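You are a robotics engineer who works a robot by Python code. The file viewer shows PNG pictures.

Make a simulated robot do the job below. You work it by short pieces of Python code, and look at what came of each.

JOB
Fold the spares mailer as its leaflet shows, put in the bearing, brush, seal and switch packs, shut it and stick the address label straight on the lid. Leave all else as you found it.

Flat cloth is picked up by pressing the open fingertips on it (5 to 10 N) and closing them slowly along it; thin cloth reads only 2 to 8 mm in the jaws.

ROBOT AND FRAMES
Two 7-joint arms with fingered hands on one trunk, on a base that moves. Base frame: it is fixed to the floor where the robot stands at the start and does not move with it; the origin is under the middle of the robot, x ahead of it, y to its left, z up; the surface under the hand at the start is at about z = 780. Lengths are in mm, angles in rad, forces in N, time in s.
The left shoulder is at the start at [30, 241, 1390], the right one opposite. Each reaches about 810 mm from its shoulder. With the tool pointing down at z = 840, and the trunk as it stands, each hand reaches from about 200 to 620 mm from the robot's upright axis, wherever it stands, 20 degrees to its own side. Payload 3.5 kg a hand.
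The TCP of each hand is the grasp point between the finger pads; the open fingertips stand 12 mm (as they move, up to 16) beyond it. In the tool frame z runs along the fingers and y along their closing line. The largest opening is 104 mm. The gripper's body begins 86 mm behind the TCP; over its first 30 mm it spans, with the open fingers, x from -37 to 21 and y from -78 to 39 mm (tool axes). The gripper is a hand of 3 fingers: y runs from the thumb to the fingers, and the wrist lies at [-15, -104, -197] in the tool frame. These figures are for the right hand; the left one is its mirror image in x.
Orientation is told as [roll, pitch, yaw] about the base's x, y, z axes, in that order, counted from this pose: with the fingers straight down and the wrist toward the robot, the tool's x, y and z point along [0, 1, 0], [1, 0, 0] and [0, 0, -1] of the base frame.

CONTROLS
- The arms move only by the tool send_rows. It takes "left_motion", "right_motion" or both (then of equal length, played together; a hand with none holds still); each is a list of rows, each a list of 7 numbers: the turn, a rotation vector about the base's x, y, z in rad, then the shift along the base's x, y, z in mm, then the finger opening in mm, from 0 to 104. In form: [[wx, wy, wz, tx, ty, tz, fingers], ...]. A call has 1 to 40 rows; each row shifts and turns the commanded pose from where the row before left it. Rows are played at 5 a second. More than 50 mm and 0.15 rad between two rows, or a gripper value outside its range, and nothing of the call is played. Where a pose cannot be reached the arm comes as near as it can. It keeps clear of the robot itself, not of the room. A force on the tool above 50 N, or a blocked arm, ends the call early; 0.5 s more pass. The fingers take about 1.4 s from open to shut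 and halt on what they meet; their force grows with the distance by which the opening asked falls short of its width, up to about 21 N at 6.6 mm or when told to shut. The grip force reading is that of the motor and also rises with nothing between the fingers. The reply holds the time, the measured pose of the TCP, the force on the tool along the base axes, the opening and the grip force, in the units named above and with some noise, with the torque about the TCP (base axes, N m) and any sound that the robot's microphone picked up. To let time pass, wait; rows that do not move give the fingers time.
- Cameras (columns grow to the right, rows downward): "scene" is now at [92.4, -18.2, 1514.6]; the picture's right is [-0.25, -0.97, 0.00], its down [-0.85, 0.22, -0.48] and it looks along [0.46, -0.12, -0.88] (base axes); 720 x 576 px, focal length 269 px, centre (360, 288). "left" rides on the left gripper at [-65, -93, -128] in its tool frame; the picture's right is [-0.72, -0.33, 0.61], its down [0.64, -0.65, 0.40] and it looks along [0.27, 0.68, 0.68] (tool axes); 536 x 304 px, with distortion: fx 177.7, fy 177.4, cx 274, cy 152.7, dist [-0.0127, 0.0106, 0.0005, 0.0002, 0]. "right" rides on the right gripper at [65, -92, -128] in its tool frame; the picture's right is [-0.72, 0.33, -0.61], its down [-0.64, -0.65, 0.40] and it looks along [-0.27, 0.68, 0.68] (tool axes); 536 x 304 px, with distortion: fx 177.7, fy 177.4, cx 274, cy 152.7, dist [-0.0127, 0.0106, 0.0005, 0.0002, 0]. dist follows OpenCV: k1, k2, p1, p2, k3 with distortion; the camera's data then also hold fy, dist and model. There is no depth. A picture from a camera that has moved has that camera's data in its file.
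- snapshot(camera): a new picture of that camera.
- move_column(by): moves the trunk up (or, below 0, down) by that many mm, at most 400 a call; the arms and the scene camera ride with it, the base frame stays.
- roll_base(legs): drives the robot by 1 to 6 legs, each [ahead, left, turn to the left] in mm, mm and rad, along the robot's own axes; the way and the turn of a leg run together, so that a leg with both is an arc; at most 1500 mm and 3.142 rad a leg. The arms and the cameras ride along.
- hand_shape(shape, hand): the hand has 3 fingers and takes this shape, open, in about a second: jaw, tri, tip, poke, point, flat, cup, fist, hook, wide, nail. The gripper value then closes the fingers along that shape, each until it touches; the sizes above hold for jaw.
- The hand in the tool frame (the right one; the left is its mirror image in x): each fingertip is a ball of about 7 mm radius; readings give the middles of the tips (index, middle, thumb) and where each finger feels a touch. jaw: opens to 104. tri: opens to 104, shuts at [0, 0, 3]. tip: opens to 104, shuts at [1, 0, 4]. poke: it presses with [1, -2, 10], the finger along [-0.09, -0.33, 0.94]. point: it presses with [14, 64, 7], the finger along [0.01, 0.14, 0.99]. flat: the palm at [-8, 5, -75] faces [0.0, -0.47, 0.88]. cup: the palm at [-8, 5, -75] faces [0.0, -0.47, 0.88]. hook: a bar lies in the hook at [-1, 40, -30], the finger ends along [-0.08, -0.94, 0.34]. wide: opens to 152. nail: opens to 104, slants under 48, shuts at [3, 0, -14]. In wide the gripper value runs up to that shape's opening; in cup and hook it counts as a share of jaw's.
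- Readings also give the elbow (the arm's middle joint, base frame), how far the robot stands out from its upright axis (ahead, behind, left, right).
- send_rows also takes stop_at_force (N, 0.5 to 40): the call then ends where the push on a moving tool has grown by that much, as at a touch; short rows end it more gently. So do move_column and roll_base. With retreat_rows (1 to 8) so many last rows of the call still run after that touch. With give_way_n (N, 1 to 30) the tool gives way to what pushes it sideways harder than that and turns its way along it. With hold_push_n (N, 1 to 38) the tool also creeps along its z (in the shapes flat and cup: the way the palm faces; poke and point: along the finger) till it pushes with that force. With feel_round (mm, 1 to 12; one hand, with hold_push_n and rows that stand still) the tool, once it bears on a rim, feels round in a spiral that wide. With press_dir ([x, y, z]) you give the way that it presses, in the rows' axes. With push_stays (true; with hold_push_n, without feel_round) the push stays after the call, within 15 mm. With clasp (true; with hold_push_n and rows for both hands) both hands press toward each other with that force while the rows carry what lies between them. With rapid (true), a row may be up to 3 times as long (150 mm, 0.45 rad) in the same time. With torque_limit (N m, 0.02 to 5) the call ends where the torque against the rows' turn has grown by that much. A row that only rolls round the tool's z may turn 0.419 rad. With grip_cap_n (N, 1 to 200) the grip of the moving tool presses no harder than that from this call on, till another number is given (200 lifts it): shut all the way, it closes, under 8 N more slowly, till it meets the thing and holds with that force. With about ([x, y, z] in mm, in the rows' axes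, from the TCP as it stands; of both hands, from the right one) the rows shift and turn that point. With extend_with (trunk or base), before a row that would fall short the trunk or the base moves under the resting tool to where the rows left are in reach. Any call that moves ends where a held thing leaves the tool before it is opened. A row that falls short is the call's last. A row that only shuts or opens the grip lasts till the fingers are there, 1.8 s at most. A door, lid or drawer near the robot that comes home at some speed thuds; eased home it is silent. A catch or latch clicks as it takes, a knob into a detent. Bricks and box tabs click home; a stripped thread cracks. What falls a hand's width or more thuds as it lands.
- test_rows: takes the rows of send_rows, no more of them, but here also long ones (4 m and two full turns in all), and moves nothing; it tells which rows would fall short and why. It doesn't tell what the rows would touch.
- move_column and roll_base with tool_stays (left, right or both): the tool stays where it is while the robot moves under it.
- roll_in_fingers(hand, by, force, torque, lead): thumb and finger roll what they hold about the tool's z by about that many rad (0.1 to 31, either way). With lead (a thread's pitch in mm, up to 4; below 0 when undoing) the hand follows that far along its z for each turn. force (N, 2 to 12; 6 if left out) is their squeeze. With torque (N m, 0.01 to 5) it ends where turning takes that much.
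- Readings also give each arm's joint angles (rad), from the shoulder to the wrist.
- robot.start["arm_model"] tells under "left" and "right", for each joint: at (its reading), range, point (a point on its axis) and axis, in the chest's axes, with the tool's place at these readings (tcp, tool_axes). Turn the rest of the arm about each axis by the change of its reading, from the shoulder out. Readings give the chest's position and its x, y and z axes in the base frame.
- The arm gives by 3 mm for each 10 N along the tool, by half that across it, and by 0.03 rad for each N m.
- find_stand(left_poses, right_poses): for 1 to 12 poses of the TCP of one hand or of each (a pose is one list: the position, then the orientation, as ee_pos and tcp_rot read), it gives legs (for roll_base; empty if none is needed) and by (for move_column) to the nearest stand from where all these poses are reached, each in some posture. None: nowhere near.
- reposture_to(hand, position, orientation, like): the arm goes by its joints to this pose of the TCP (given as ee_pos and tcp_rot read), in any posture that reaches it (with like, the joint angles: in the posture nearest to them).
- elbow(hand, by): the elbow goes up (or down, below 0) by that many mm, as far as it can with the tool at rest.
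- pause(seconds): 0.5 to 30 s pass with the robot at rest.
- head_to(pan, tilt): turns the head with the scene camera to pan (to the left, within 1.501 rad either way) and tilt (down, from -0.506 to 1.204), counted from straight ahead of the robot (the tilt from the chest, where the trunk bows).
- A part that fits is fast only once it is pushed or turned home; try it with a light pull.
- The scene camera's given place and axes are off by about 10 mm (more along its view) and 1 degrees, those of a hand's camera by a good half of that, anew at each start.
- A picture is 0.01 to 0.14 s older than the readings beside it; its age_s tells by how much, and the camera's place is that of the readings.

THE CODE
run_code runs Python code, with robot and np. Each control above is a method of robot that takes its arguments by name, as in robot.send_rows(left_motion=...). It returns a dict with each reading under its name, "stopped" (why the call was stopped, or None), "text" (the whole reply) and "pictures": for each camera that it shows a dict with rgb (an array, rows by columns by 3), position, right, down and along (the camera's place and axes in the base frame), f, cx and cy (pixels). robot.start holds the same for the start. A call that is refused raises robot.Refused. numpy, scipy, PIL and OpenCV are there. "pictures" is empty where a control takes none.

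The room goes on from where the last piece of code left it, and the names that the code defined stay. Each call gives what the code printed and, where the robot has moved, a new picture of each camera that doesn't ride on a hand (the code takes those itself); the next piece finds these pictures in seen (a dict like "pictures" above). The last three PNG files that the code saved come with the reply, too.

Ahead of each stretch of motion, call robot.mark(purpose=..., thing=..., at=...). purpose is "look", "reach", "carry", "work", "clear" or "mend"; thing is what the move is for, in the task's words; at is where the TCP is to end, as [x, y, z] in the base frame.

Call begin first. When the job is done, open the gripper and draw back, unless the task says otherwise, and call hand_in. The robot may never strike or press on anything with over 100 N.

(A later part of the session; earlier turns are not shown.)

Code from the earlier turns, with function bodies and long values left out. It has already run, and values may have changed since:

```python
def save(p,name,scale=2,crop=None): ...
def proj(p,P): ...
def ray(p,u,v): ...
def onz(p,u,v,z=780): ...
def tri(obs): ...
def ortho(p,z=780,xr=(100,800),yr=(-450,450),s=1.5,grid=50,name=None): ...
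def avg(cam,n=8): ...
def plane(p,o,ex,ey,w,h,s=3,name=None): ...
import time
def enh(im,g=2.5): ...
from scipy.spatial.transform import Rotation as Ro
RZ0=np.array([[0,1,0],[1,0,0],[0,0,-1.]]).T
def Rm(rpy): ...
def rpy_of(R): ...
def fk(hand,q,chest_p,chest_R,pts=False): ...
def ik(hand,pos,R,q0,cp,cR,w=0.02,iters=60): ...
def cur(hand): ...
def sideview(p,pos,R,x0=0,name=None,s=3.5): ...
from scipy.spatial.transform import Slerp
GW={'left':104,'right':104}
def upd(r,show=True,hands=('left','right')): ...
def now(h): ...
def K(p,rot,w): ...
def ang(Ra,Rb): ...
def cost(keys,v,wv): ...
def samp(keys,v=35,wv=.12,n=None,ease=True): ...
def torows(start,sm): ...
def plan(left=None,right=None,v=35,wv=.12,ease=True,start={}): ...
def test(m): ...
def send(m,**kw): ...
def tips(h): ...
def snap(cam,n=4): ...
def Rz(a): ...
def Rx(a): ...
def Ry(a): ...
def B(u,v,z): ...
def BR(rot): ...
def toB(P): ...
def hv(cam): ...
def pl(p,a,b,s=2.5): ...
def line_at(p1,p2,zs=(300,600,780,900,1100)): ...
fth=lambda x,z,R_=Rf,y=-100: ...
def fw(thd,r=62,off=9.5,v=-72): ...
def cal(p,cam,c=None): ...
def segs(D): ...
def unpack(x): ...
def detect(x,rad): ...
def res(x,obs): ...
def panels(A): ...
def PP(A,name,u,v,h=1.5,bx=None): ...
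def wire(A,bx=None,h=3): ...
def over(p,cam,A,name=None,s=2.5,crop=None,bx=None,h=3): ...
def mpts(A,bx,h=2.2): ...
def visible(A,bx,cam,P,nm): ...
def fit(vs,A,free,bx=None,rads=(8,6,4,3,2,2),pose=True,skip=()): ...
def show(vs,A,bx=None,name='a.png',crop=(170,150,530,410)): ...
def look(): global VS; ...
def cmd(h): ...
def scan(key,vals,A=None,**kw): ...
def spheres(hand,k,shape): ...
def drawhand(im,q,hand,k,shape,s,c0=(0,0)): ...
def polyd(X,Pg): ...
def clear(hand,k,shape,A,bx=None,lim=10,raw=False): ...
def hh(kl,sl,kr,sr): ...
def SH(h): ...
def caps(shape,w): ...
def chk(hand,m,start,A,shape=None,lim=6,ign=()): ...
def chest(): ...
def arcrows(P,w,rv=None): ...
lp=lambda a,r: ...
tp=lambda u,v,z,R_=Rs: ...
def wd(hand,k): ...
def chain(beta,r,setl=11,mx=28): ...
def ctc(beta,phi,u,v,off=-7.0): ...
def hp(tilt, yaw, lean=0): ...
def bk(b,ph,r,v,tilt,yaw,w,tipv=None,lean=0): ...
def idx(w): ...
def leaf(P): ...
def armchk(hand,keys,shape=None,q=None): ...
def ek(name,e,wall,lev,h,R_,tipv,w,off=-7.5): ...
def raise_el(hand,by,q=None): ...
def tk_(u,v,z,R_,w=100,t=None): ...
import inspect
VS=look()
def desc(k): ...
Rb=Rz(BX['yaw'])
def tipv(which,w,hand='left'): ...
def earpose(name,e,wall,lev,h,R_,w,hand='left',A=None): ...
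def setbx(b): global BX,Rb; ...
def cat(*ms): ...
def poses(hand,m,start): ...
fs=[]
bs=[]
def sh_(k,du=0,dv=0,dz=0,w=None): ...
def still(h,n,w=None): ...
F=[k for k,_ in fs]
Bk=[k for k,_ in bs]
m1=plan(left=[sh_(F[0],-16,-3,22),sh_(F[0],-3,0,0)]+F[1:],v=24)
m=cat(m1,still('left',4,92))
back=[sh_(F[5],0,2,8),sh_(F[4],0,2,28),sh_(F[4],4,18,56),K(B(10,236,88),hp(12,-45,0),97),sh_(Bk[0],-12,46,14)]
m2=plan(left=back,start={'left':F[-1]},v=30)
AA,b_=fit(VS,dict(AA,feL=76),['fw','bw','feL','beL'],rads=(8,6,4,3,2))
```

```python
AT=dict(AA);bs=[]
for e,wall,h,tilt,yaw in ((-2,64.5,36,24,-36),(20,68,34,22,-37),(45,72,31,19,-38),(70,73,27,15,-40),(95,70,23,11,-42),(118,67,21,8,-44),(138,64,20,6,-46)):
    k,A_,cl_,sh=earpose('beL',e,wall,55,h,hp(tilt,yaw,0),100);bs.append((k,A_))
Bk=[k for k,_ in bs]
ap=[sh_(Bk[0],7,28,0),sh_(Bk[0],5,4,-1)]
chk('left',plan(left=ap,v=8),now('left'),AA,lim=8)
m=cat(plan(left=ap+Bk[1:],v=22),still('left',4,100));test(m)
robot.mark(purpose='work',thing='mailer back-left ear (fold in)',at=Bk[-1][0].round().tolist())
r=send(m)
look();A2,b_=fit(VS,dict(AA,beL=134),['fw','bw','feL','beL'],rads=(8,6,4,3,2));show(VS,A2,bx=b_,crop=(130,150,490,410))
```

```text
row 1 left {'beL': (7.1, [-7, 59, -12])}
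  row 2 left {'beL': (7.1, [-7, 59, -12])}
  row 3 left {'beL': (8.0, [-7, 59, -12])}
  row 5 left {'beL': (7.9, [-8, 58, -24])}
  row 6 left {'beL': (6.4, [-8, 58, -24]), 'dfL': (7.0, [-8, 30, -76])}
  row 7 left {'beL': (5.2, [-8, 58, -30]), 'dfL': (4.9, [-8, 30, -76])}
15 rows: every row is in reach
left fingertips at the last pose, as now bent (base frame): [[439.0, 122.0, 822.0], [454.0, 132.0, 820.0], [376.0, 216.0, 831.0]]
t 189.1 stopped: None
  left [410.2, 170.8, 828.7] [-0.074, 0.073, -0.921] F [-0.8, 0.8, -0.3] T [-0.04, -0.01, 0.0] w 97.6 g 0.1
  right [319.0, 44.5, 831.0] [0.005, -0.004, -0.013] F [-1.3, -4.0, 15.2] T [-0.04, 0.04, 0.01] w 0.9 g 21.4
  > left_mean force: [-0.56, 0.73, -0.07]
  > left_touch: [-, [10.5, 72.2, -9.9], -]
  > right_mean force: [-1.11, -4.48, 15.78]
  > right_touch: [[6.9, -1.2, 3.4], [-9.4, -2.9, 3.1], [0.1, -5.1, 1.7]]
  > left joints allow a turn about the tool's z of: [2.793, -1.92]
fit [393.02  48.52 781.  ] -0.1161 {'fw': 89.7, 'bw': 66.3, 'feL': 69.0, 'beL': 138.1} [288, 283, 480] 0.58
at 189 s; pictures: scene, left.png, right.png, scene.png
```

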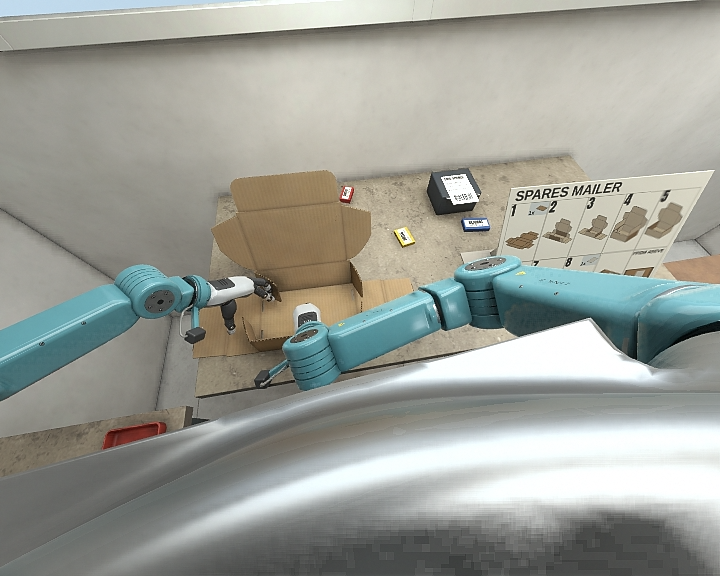

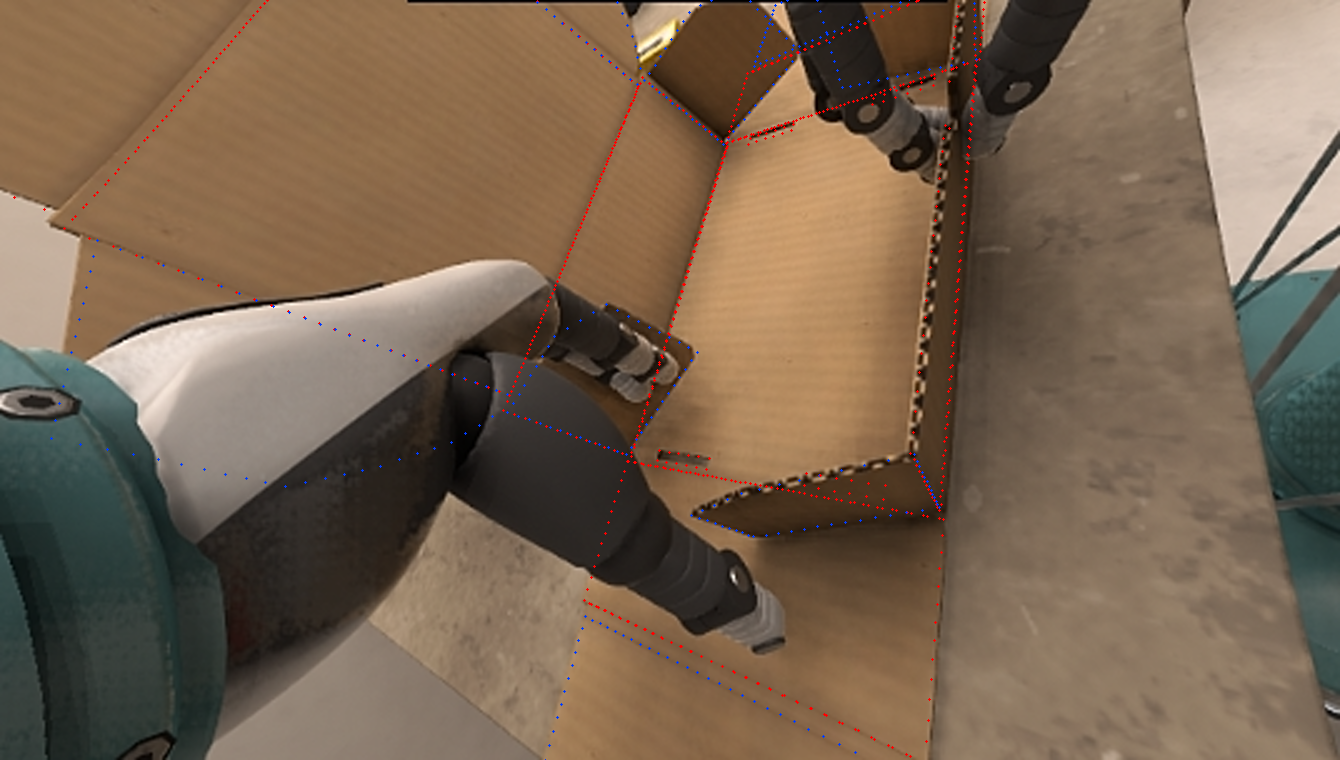

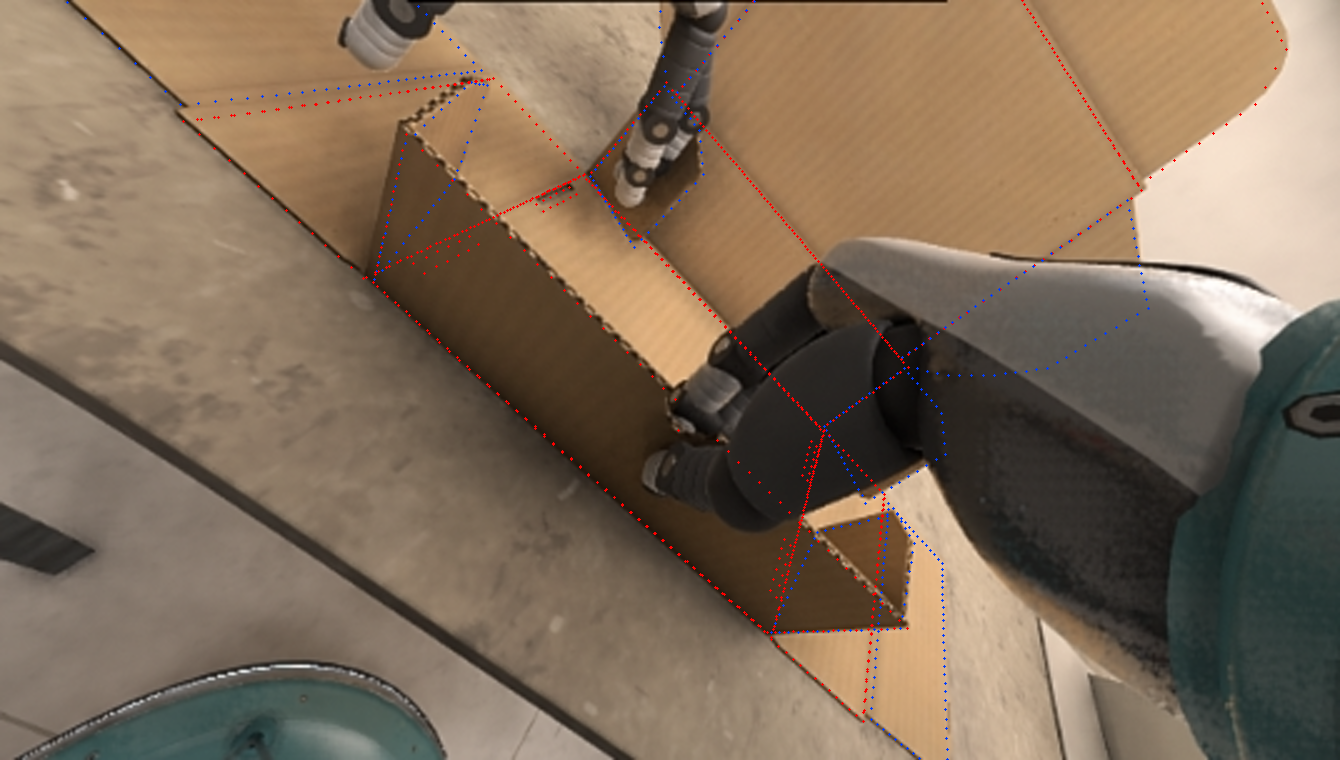

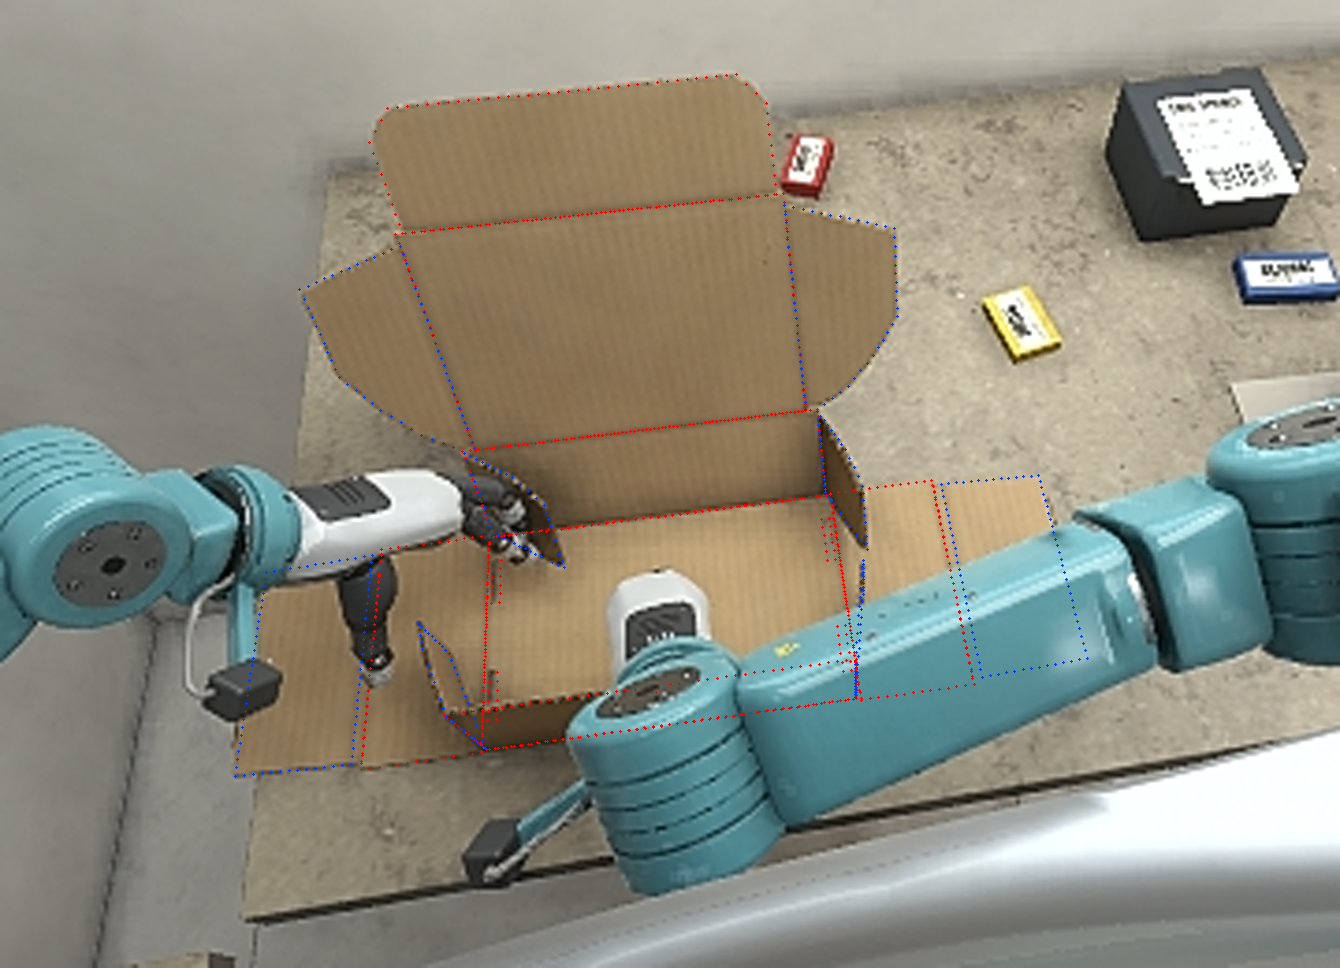

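```python
setbx(b_);AA=dict(A2,beL=76,feL=69.5)
from scipy.optimize import minimize
def chain2(q):
    a=np.cumsum(q);L_=np.array([74,6.2,71.]);D=np.c_[-np.cos(a)*-1,np.sin(a)]
    P=np.vstack([[120.5,1.5],np.array([120.5,1.5])+np.cumsum(D*L_[:,None],0)]);return P,D,L_
def hand2(hand,k,shape='jaw'):
    P,r,_=spheres(hand,k,shape);Q=toB(P);s=1 if hand=='left' else -1
    return np.c_[Q[:,1]*s,Q[:,2]],r,np.abs(Q[:,0])<76
def sim2(hand,keys,mu,q0=(0,0,0),mx0=None,step=1.5,keep=.55,out_every=None,ears=True,log=True):
    q=np.radians(np.array(q0,float));mx=np.radians(mx0) if mx0 is not None else q.copy();k_=140.;res=[]
    def geo(q,C,r):
        P,D,L_=chain2(q);o=[]
        for j in (0,2):
            d=C-P[j];s=np.clip(d@D[j],0 if j==0 else -3,L_[j]+(3 if j==0 else 0));v=d-s[:,None]*D[j];n=np.linalg.norm(v,axis=1)+1e-9
            o.append((r+1.5-n,v/n[:,None],s,P[j],D[j]))
        return o
    Cp=None
    for ik_,(a,b) in enumerate(zip(keys,keys[1:])):
        n=max(1,int(max(np.linalg.norm(b[0]-a[0])+120*ang(a[1],b[1]),abs(b[2]-a[2])/2)/step));sl=Slerp([0,1],Ro.from_matrix([a[1],b[1]]))
        for f in np.linspace(0,1,n+1)[1:]:
            k=(a[0]+f*(b[0]-a[0]),sl(f).as_matrix(),a[2]+f*(b[2]-a[2]));C,r,ok=hand2f(hand,k)
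            if Cp is None: Cp=C
            g0=geo(q,Cp,r);near=ok&(np.maximum(g0[0][0],g0[1][0])>-6);Cn,rn,Cq=C[near],r[near],Cp[near];g0=geo(q,Cq,rn)
            N=[np.clip(g[0],0,9)*1.5 for g in g0];qp=q.copy()
            def E(x):
                rest=keep*np.maximum(mx,x);e=np.where(x>mx,.5*k_*(1-keep)*(x**2-mx**2)+.5*k_*((1-keep)*mx)**2,.5*k_*(x-keep*mx)**2).sum()
                P,D,L_=chain2(x);e+=.065*(P[0,1]+P[1,1]+P[2,1]+P[3,1])/2+2e4*(min(x[0],0)**2+max(x[0]-1.58,0)**2)+.5*min(P[3,1]-1.5,0)**2+3e3*((np.clip(x[1:]-2.44,0,9))**2).sum()
                if ears: e+=.5*70*max(x[0]-1.05,0)**2
                for j,(g,gp) in enumerate(zip(geo(x,Cn,rn),g0)):
                    e+=.75*(np.clip(g[0],0,99)**2).sum();jj=2*j
                    nrm=np.array([-gp[4][1],gp[4][0]]);off=(gp[1]*1.5);loc=np.c_[gp[2]+off@gp[4],off@nrm]
                    Pn=P[jj]+loc[:,:1]*D[jj]+loc[:,1:]*np.array([-D[jj][1],D[jj][0]]);Pp=gp[3]+loc[:,:1]*gp[4]+loc[:,1:]*nrm
                    t=np.c_[-gp[1][:,1],gp[1][:,0]];sl_=(((Cn-Cq)-(Pn-Pp))*t).sum(1);e+=(mu*N[j]*np.sqrt(sl_**2+.05**2)).sum()
                return e
            for it in range(2):
                q=minimize(E,q,method='BFGS',options={'maxiter':25,'gtol':1e-2}).x;N=[.5*(n0+np.clip(g[0],0,9)*1.5) for n0,g in zip(N,geo(q,Cn,rn))]
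            mx=np.maximum(mx,q);Cp=C
        g=geo(q,Cn,rn);info=[(round(float(x[2][x[0].argmax()])),round(float(np.clip(x[0],0,99).sum()*1.5),1)) for x in g if len(x[0]) and x[0].max()>0]
        res.append((np.degrees(q).round().astype(int).tolist(),chain2(q)[0][3].round().tolist(),info))
        if log: print(ik_+1,res[-1])
    return res
def hand2f(hand,k):
    P=[];Rr=[]
    for j,(a,b,r) in enumerate(caps('jaw',k[2])[:11]):
        for f in np.linspace(0,1,(5,7,8,6,8,5,5,7,8,10,10)[j]): P.append(a+f*(b-a));Rr.append(r)
    P=np.array(P)
    if hand=='left': P[:,0]*=-1
    Q=toB(k[0]+P@k[1].T);s=1 if hand=='left' else -1
    return np.c_[Q[:,1]*s,Q[:,2]],np.array(Rr),np.abs(Q[:,0])<76
def hl(lam,yaw,hand='left'):
    s=1 if hand=='left' else -1
    return Rb@Rx(np.radians(-lam*s))@Rz(np.radians(-yaw*s))@RZ0
def fk_(u,v,z,lam,yaw,w,hand='left'):
    s=1 if hand=='left' else -1;R_=hl(lam,yaw,hand);return K(B(u,v*s,z)-R_@tipv('i',w,hand),R_,w)
def onin(so,be,d):
    P,D,_=chain2(np.radians([so,be,be]));return P[2]+d*D[2]+8.5*np.array([D[2][1],-D[2][0]])
for lam,yaw in ((15,60),(25,55),(25,65),(35,50),(35,45)):
    k=fk_(-10,281,-6,lam,yaw,100);print(lam,yaw,wd('left',k),k[0].round(),(k[0]+k[1]@tipv('t',100)).round(),robot.test_rows(**plan(left=[sh_(k,0,0,70),k]))['text'].split('\n')[0])
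for s_ in ((12,6,68),(30,10,55),(50,13,42),(70,17,32),(85,22,28),(90,35,28),(90,45,32),(90,60,38),(90,75,42),(90,90,45)): print(s_,onin(*s_).round())
```

```text
15 60 562.4 [398. 383. 765.] [375. 434. 749.] every row is in reach
25 55 588.5 [393. 379. 757.] [365. 424. 735.] left hand would fall short: row 10 (row 10: the arm is stretched; short by 8.0 mm and 0.0 rad; the last pose is in reach with the trunk moved by -100.0 mm; with extend_with the robot looks for a place from which the rows are in reach)
25 65 610.0 [403. 381. 755.] [384. 430. 731.] left hand would fall short: row 9, 10 (row 9: the arm is stretched; short by 27.0 mm and 0.0 rad; the last pose is in reach with the trunk moved by -100.0 mm; with extend_with the robot looks for a place from which the rows are in reach)
35 50 613.3 [389. 373. 751.] [356. 412. 723.] left hand would fall short: row 9, 10 (row 9: the arm is stretched; short by 29.0 mm and 0.0 rad; the last pose is in reach with the trunk moved by -100.0 mm; with extend_with the robot looks for a place from which the rows are in reach)
35 45 601.2 [384. 371. 752.] [347. 408. 727.] left hand would fall short: row 9, 10 (row 9: the arm is stretched; short by 10.0 mm and 0.0 rad; the last pose is in reach with the trunk moved by -100.0 mm; with extend_with the robot looks for a place from which the rows are in reach)
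(12, 6, 68) [264.  39.]
(30, 10, 55) [231.  79.]
(50, 13, 42) [189. 102.]
(70, 17, 32) [147. 110.]
(85, 22, 28) [114. 108.]
(90, 35, 28) [94. 98.]
(90, 45, 32) [84. 88.]
(90, 60, 38) [78. 67.]
(90, 75, 42) [86. 45.]
(90, 90, 45) [106.  30.]
at 189 s; pictures: scene
```

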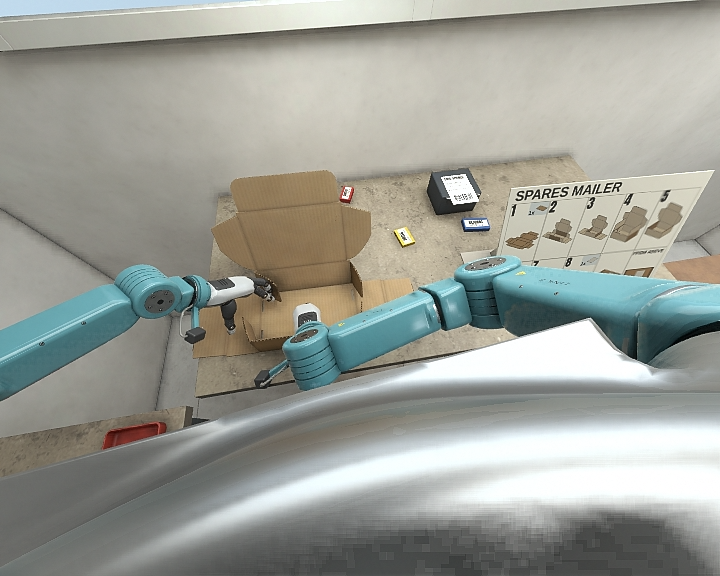

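```python
for lam,yaw in ((25,35),(28,30),(30,35),(22,45)):
    k=fk_(-12,281,-6,lam,yaw,100);print(lam,yaw,wd('left',k),k[0].round(),(k[0]+k[1]@tipv('t',100)).round())
def path(P,hand='left'): return [fk_(*p,hand=hand) for p in P]
P1=[(-12,284,-7,26,35,100),(-12,274,-7,26,35,100),(-12,272,10,27,35,100),(-12,263,40,30,40,100),(-11,232,79,33,52,100),(-10,190,102,35,66,100),(-9,148,110,35,80,100),(-8,114,108,35,90,100),(-8,94,98,33,90,85),(-8,84,88,30,90,62),(-8,78,67,18,90,42),(-8,86,48,6,90,30),(-8,106,42,0,90,8)]
KP=path(P1);print([wd('left',k) for k in KP])
t0=time.time()
for mu in (.3,1.):
    print('mu',mu);sim2('left',KP,mu,step=2.5)
print(time.time()-t0)
```

```text
25 35 539.2 [375. 369. 762.] [331. 404. 746.]
28 30 536.9 [371. 366. 762.] [324. 396. 746.]
30 35 557.1 [375. 368. 759.] [331. 401. 740.]
22 45 553.1 [383. 376. 762.] [346. 417. 744.]
[545.2, 539.4, 530.1, 528.3, 526.3, 528.6, 532.7, 538.5, 526.2, 513.3, 486.4, 469.6, 463.1]
mu 0.3
1 ([1, 3, 3], [271.0, 12.0], [(71, 0.3)])
2 ([5, 5, 5], [269.0, 28.0], [(71, 0.1)])
3 ([12, 10, 9], [260.0, 55.0], [(71, 0.2)])
4 ([3, 30, 30], [233.0, 71.0], [(71, 1.4)])
5 ([13, 42, 41], [188.0, 94.0], [(71, 0.9)])
6 ([9, 23, 22], [241.0, 73.0], [(71, 0.0)])
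7 ([16, 31, 30], [212.0, 96.0], [(19, 0.8)])
8 ([46, 23, 22], [173.0, 131.0], [(77, 0.5), (-3, 0.4)])
9 ([25, 23, 22], [216.0, 104.0], [])
10 ([25, 23, 22], [216.0, 104.0], [])
11 ([25, 23, 22], [216.0, 104.0], [])
12 ([25, 23, 22], [216.0, 104.0], [])
mu 1.0
1 ([0, 3, 4], [271.0, 10.0], [(71, 1.9)])
2 ([4, 6, 6], [269.0, 27.0], [(71, 0.2)])
3 ([13, 9, 9], [260.0, 56.0], [(71, 0.1)])
4 ([21, 20, 19], [230.0, 94.0], [(71, 0.4)])
5 ([33, 31, 29], [181.0, 118.0], [(55, 0.6)])
6 ([49, 39, 36], [130.0, 123.0], [(51, 0.8)])
7 ([67, 42, 37], [88.0, 115.0], [(46, 0.8)])
8 ([77, 48, 41], [66.0, 97.0], [(44, 1.0)])
9 ([82, 53, 45], [56.0, 80.0], [(43, 1.1)])
10 ([84, 60, 60], [58.0, 49.0], [(50, 4.0), (46, 1.4)])
11 ([87, 79, 67], [75.0, 20.0], [(43, 1.8), (43, 1.7)])
12 ([87, 80, 95], [109.0, 7.0], [(41, 6.6), (37, 2.7)])
29.921851634979248
at 189 s; pictures: none, as the robot has not moved
```

```python
P2=[(-12,284,-7,26,35,100),(-12,275,-7,26,35,100),(-12,274,10,27,35,100),(-12,268,42,30,40,100),(-11,246,82,34,50,100),(-10,212,110,38,60,100),(-10,178,116,40,70,100),(-9,146,108,40,80,100),(-8,120,102,40,90,96),(-8,100,98,36,90,80),(-8,86,88,30,90,62)]
KP=path(P2);print([wd('left',k) for k in KP])
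t0=time.time()
for mu in (.55,1.,1.5):
    print('mu',mu);sim2('left',KP,mu,step=2.5)
print(time.time()-t0)
```

```text
[545.2, 540.0, 531.3, 530.1, 531.2, 532.0, 538.5, 548.8, 558.4, 535.8, 513.9]
mu 0.55
1 ([0, 3, 3], [271.0, 10.0], [(71, 0.4)])
2 ([4, 5, 4], [270.0, 23.0], [(71, 0.1)])
3 ([1, 3, 3], [271.0, 13.0], [])
4 ([1, 3, 3], [271.0, 13.0], [])
5 ([1, 3, 3], [271.0, 13.0], [])
6 ([1, 3, 3], [271.0, 13.0], [])
7 ([1, 3, 3], [271.0, 13.0], [])
8 ([1, 3, 3], [271.0, 13.0], [])
9 ([1, 3, 3], [271.0, 13.0], [])
10 ([1, 3, 3], [271.0, 13.0], [])
mu 1.0
1 ([0, 3, 3], [271.0, 9.0], [(71, 0.9)])
2 ([4, 4, 4], [270.0, 23.0], [(71, 0.1)])
3 ([11, 8, 7], [262.0, 50.0], [(71, 0.1)])
4 ([12, 17, 16], [248.0, 71.0], [(71, 0.6)])
5 ([19, 29, 28], [212.0, 99.0], [(71, 0.5)])
6 ([23, 40, 38], [177.0, 106.0], [(71, 0.6)])
7 ([29, 51, 48], [143.0, 99.0], [(71, 0.7)])
8 ([42, 55, 51], [115.0, 95.0], [(71, 0.8)])
9 ([53, 55, 52], [96.0, 91.0], [(70, 0.8)])
10 ([64, 38, 40], [96.0, 118.0], [(58, 4.2), (71, 32.8)])
mu 1.5
1 ([0, 3, 3], [271.0, 8.0], [(71, 1.0)])
2 ([4, 4, 4], [270.0, 24.0], [])
3 ([12, 8, 7], [262.0, 50.0], [(71, 0.1)])
4 ([15, 15, 15], [247.0, 74.0], [(71, 2.2)])
5 ([21, 28, 27], [211.0, 102.0], [(71, 0.8)])
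6 ([26, 39, 37], [175.0, 109.0], [(71, 0.8)])
7 ([31, 50, 47], [141.0, 102.0], [(70, 0.7)])
8 ([44, 54, 50], [112.0, 97.0], [(67, 0.8)])
9 ([56, 55, 50], [92.0, 92.0], [(66, 0.8)])
10 ([64, 55, 55], [79.0, 80.0], [(58, 2.0), (65, 0.9)])
28.889362573623657
at 189 s; pictures: none, as the robot has not moved
```

```python
def edgek(so,be,lam,yaw,dep,u=-10,w=100,hand='left',push=0):
    s=1 if hand=='left' else -1;E_=chain2(np.radians([so,be,be]))[0][3];l=np.radians(lam)
    b=E_+np.array([-np.sin(l),-np.cos(l)])*dep+8*np.array([np.cos(l),-np.sin(l)]);k=fk_(u,b[0]+6,b[1],lam,yaw,w,hand)
    for it in range(5):
        C,r,ok=hand2f(hand,k);d=(np.linalg.norm(C-E_,axis=1)-r)[ok].min();k=sh_(k,0,-s*(d+push)*np.cos(l),(d+push)*np.sin(l))
    return k
def ink(so,be,d,lam,yaw,w,u=-8,hand='left'): return fk_(u,*onin(so,be,d),lam,yaw,w,hand)
k0=edgek(0,0,16,35,26)
KP=[sh_(k0,0,9,0),edgek(0,0,16,35,26,push=1.5),edgek(3,6,19,35,26,push=1.5),edgek(12,10,23,38,26,push=1),edgek(25,14,26,46,26),ink(42,19,43,29,56,100),ink(60,24,42,31,68,100),ink(76,28,41,32,80,100),ink(89,34,40,32,90,94),ink(90,45,40,30,90,72),ink(90,58,40,20,90,52)]
for k in KP: print(toB(k[0]+k[1]@tipv('i',k[2])).round(),toB(k[0]+k[1]@tipv('t',k[2])).round(),wd('left',k))
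for mu in (.55,1.,1.5):
    print('mu',mu);sim2('left',KP,mu,step=2.5)
```

```text
[-10. 283. -25.] [-101.  351.  -43.] 521.9
[-10. 273. -24.] [-101.  341.  -43.] 515.8
[-10. 269.  -1.] [-101.  336.  -23.] 508.0
[-10. 257.  32.] [-97. 327.   3.] 501.5
[-10. 233.  68.] [-86. 312.  31.] 495.2
[ -8. 194.  97.] [-67. 281.  50.] 491.6
[ -8. 153. 114.] [-46. 247.  59.] 495.1
[ -8. 116. 115.] [-22. 213.  56.] 506.6
[ -8.  85. 104.] [ -2. 178.  47.] 519.2
[-8. 76. 88.] [ -2. 152.  46.] 513.5
[-8. 76. 69.] [ -2. 139.  47.] 491.9
mu 0.55
1 ([0, 3, 3], [271.0, 9.0], [(71, 0.8)])
2 ([6, 5, 5], [268.0, 31.0], [(71, 0.1)])
3 ([14, 10, 9], [258.0, 60.0], [(71, 0.2)])
4 ([25, 15, 15], [234.0, 94.0], [(71, 0.2)])
5 ([11, 10, 9], [261.0, 53.0], [])
6 ([17, 16, 15], [244.0, 79.0], [(71, 0.4)])
7 ([11, 12, 12], [257.0, 58.0], [])
8 ([11, 12, 12], [257.0, 58.0], [])
9 ([11, 12, 12], [257.0, 58.0], [])
10 ([11, 12, 12], [257.0, 58.0], [])
mu 1.0
1 ([0, 2, 3], [271.0, 8.0], [(71, 1.6)])
2 ([6, 6, 5], [268.0, 31.0], [(71, 0.1)])
3 ([14, 10, 9], [258.0, 60.0], [(71, 0.1)])
4 ([26, 14, 13], [234.0, 95.0], [(71, 0.2)])
5 ([11, 9, 8], [262.0, 50.0], [])
6 ([11, 9, 8], [262.0, 50.0], [])
7 ([11, 9, 8], [262.0, 50.0], [])
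8 ([11, 9, 8], [262.0, 50.0], [])
9 ([11, 9, 8], [262.0, 50.0], [])
10 ([11, 9, 8], [262.0, 50.0], [])
mu 1.5
1 ([0, 1, 2], [272.0, 6.0], [(71, 4.0)])
2 ([3, 8, 8], [268.0, 29.0], [(71, 0.4)])
3 ([14, 10, 9], [258.0, 60.0], [(71, 0.1)])
4 ([9, 7, 7], [265.0, 41.0], [])
5 ([9, 7, 7], [265.0, 41.0], [])
6 ([9, 7, 7], [265.0, 41.0], [])
7 ([9, 7, 7], [265.0, 41.0], [])
8 ([9, 7, 7], [265.0, 41.0], [])
9 ([9, 7, 7], [265.0, 41.0], [])
10 ([9, 7, 7], [265.0, 41.0], [])
at 189 s; pictures: none, as the robot has not moved
```

```python
src=inspect.getsource(sim2).replace("q=minimize(E,q,method='BFGS',options={'maxiter':25,'gtol':1e-2}).x","q=minimize(lambda y:E(y/100),q*100,method='L-BFGS-B',bounds=[(100*x-lim_,100*x+lim_) for x,lim_ in zip(qp,(4,7,7))],options={'maxiter':25}).x/100")
exec(src);sim2_src=src
t0=time.time()
for mu in (.55,1.,1.5):
    print('mu',mu);sim2('left',KP,mu,step=2)
print(time.time()-t0)
```

```text
mu 0.55
1 ([0, 3, 3], [271.0, 8.0], [(71, 1.2)])
2 ([6, 5, 5], [268.0, 31.0], [(71, 0.1)])
3 ([14, 10, 9], [258.0, 60.0], [(71, 0.2)])
4 ([25, 15, 14], [234.0, 94.0], [(71, 0.2)])
5 ([40, 22, 20], [190.0, 125.0], [(45, 0.5)])
6 ([59, 26, 22], [137.0, 139.0], [(43, 0.5)])
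7 ([68, 37, 32], [95.0, 124.0], [(47, 0.7)])
8 ([65, 50, 46], [81.0, 96.0], [(70, 0.7)])
9 ([64, 35, 37], [101.0, 124.0], [(77, 5.5), (71, 7.4)])
10 ([74, 21, 54], [80.0, 115.0], [(49, 26.1), (69, 51.8)])
mu 1.0
1 ([0, 2, 2], [272.0, 7.0], [(71, 2.9)])
2 ([5, 6, 6], [268.0, 30.0], [(71, 0.1)])
3 ([14, 10, 9], [258.0, 60.0], [(71, 0.1)])
4 ([26, 14, 13], [234.0, 95.0], [(71, 0.2)])
5 ([40, 22, 20], [190.0, 125.0], [(45, 0.5)])
6 ([60, 25, 22], [137.0, 140.0], [(42, 0.5)])
7 ([75, 31, 26], [91.0, 131.0], [(39, 0.7)])
8 ([80, 44, 37], [63.0, 103.0], [(51, 0.8)])
9 ([81, 53, 45], [57.0, 80.0], [(52, 0.9)])
10 ([78, 62, 58], [64.0, 57.0], [(48, 2.0), (57, 1.1)])
mu 1.5
1 ([0, 1, 1], [272.0, 4.0], [(71, 6.1)])
2 ([1, 9, 9], [268.0, 28.0], [(71, 0.7)])
3 ([13, 10, 10], [258.0, 60.0], [(71, 0.1)])
4 ([26, 14, 13], [234.0, 95.0], [(71, 0.2)])
5 ([40, 22, 20], [190.0, 125.0], [(45, 0.5)])
6 ([60, 25, 22], [137.0, 140.0], [(42, 0.5)])
7 ([77, 29, 24], [90.0, 134.0], [(37, 0.6)])
8 ([91, 36, 29], [52.0, 110.0], [(38, 0.8)])
9 ([91, 49, 39], [44.0, 81.0], [(39, 1.0)])
10 ([91, 64, 51], [50.0, 48.0], [(39, 1.3)])
54.2549192905426
at 189 s; pictures: none, as the robot has not moved
```

```python
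k0=edgek(0,0,9,35,34)
tr=[Bk[5],Bk[4],sh_(Bk[3],-4,10,0),fk_(16,222,46,6,38,100),fk_(-6,276,26,8,35,100),sh_(k0,0,12,14),sh_(k0,0,7,-4)]
pr,Rr_,_=now('right')
def wallarc(a0,a1,r=47): return Rb@np.array([-r*(np.cos(np.radians(a1))-np.cos(np.radians(a0))),0,r*(np.sin(np.radians(a1))-np.sin(np.radians(a0)))])
kr=[K(pr+wallarc(89.5,a),Rr_,0) for a in (83,76)]
m=plan(left=tr,right=kr,v=30);test(m);chk('left',m,now('left'),dict(AA,beL=76),lim=8,ign=('table',))
robot.mark(purpose='reach',thing='mailer left side wall',at=tr[-1][0].round().tolist())
r=send(m)
look();AA,b_=fit(VS,dict(AA,fw=77),['fw','bw','feL','beL'],rads=(8,6,4,3,2));setbx(b_);show(VS,AA,crop=(130,150,490,410))
print(toB(tips('left')))
```

```text
11 rows: every row is in reach
left fingertips at the last pose, as now bent (base frame): [[414.0, 331.0, 744.0], [427.0, 342.0, 742.0], [335.0, 409.0, 735.0]]
right fingertips at the last pose, as now bent (base frame): [[310.0, 54.0, 820.0], [309.0, 38.0, 820.0], [298.0, 48.0, 821.0]]
  row 1 left {'beL': (-9.3, [13, 63, -40])}
  row 2 left {'beL': (3.2, [-8, 57, -37])}
  row 8 left {'siL': (4.9, [-6, 57, 3])}
  row 10 left {'siL': (5.2, [-8, 57, -37])}
t 191.7 stopped: None
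  left [377.3, 372.9, 742.2] [-0.132, -0.096, -0.727] F [0.3, 0.7, -0.6] T [0.0, -0.01, 0.0] w 97.3 g 0.0
  right [309.3, 47.0, 830.2] [0.004, -0.008, -0.012] F [-0.5, -4.2, 14.6] T [-0.03, -0.11, -0.04] w 1.1 g 20.7
  > right_touch: [[7.6, -2.2, 3.3], [-6.8, -3.2, 5.9], [-0.5, -5.7, 1.2]]
  > left joints allow a turn about the tool's z of: [1.047, -0.349]
  > right joints allow a turn about the tool's z of: [0.698, -1.745]
fit [392.87  48.77 781.  ] -0.1188 {'fw': 76.4, 'bw': 66.0, 'feL': 69.9, 'beL': 70.4} [151, 350, 581] 0.66
[[ -13.36  283.14  -36.17]
 [  -0.08  295.07  -37.89]
 [-100.23  351.78  -46.59]]
at 192 s; pictures: scene, left.png, right.png, scene.png
```

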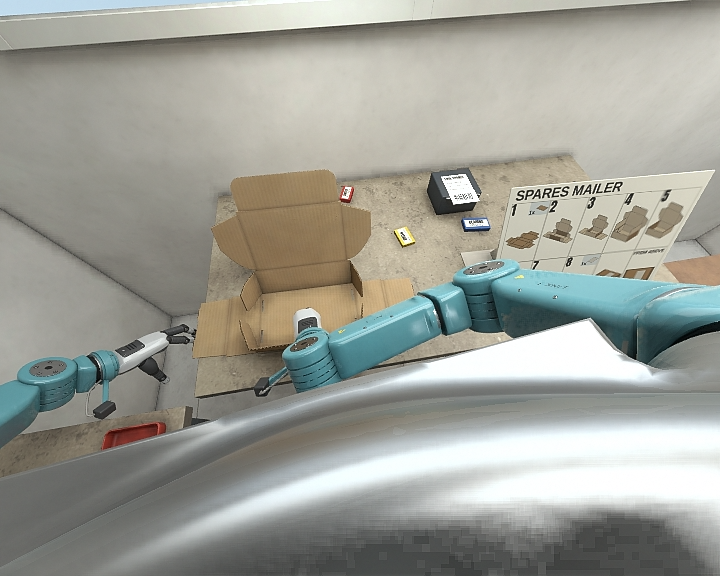

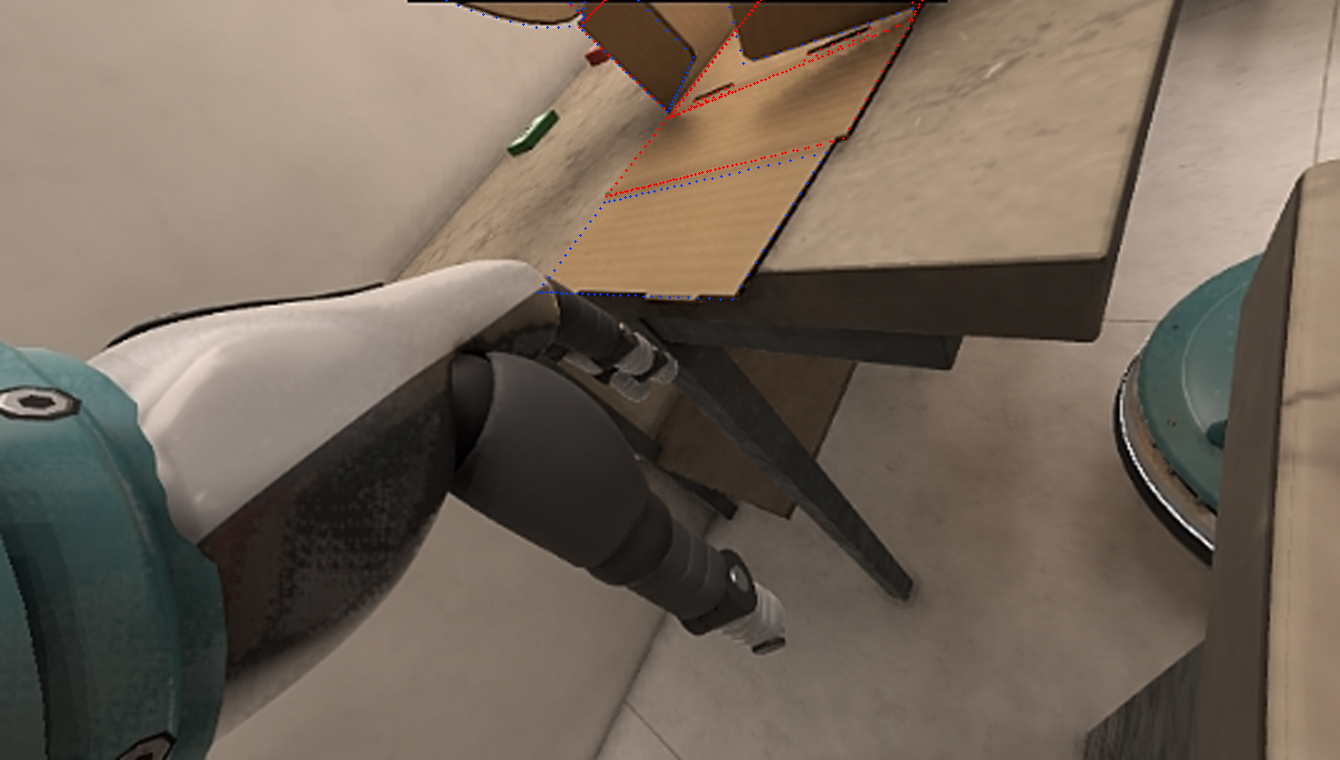

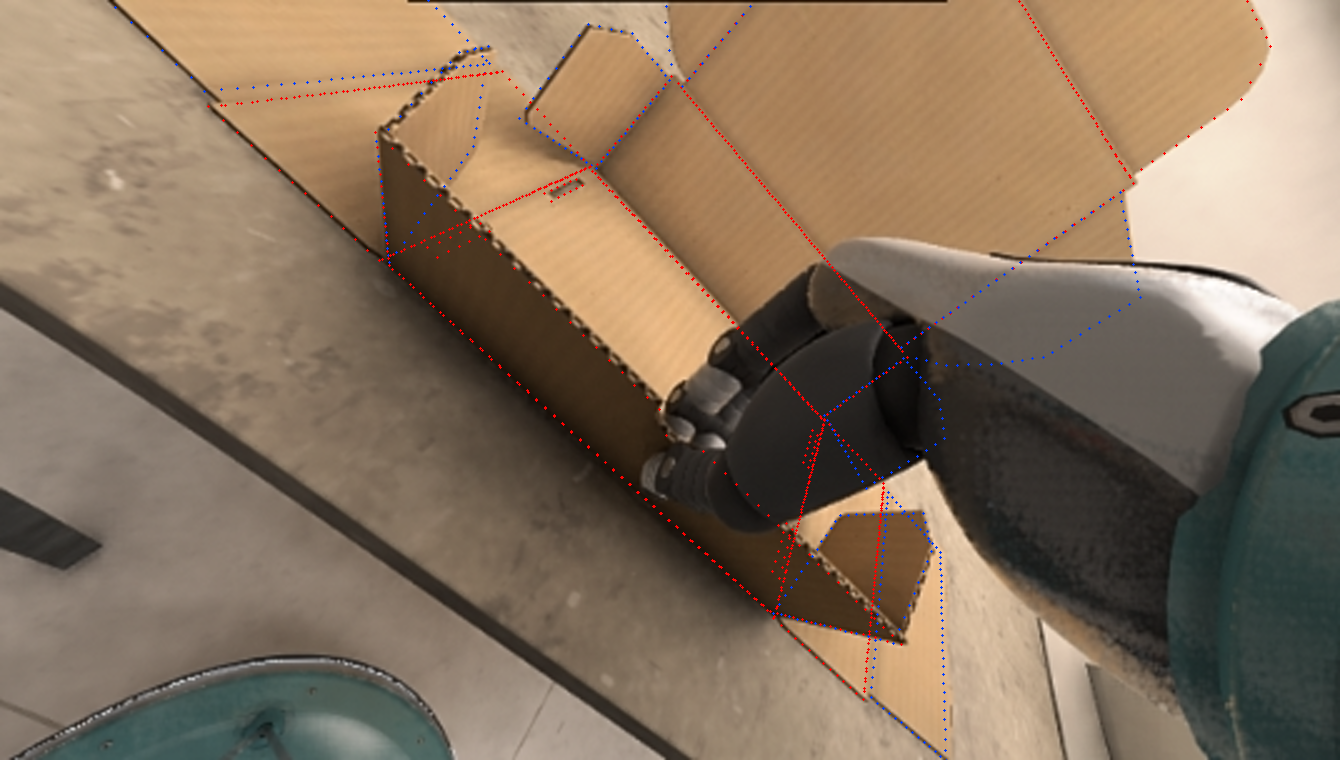

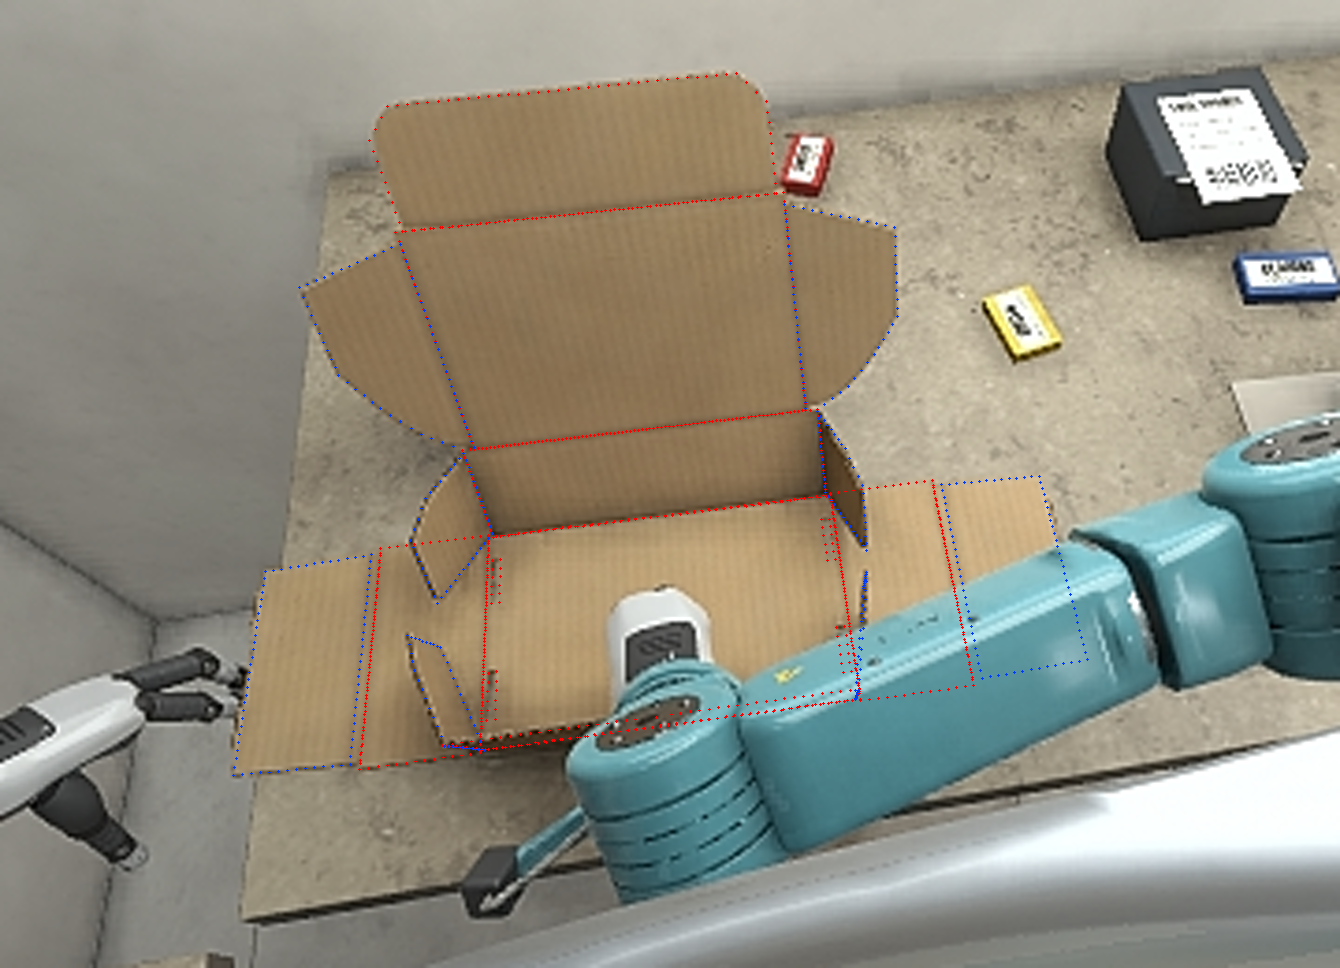

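```python
KP=[edgek(0,0,9,35,34,push=2.5),edgek(2.5,6,13,35,34,push=2.5),edgek(12,10,20,38,34,push=1.5),edgek(25,14,26,46,34,push=.5),ink(42,19,37,29,56,100),ink(60,24,36,31,68,100)]
m=cat(plan(left=KP[:2],v=7,ease=False),plan(left=KP[2:],start={'left':KP[1]},v=22));test(m)
robot.mark(purpose='work',thing='mailer left side wall (fold up)',at=KP[-1][0].round().tolist())
r=send(m)
look();A2,b_=fit(VS,dict(AA,soL=57,spL=26,siL=24,feL=76,beL=73),['soL','spL','siL','feL','beL'],rads=(10,8,6,4,3,2));show(VS,A2,bx=b_,crop=(130,150,490,410))
print(toB(tips('left')))
```

```text
14 rows: every row is in reach
left fingertips at the last pose, as now bent (base frame): [[403.0, 205.0, 888.0], [420.0, 205.0, 886.0], [378.0, 300.0, 836.0]]
t 195.0 stopped: None
  left [394.9, 252.7, 864.2] [-0.219, -0.494, -1.243] F [0.8, 1.2, -0.8] T [-0.01, 0.01, 0.0] w 97.5 g 0.0
  right [308.2, 47.5, 828.2] [0.006, -0.007, -0.011] F [-2.0, -3.8, 14.7] T [-0.03, -0.03, -0.01] w 0.2 g 21.1
  > left_touch: [[-9.6, 63.7, 8.4], -, -]
  > right_touch: [[7.8, -2.1, 3.8], [-10.3, -3.7, 4.2], [0.0, -6.3, 0.0]]
  > left joints allow a turn about the tool's z of: [1.745, -0.873]
fit [392.95  48.61 781.  ] -0.1167 {'soL': 71.6, 'spL': 10.3, 'siL': 2.8, 'feL': 83.1, 'beL': 81.3} [249, 322, 562] 0.53
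[[ -6.12 154.   108.31]
 [  9.61 159.48 104.89]
 [-43.78 246.5   54.27]]
at 195 s; pictures: scene, left.png, right.png, scene.png
```

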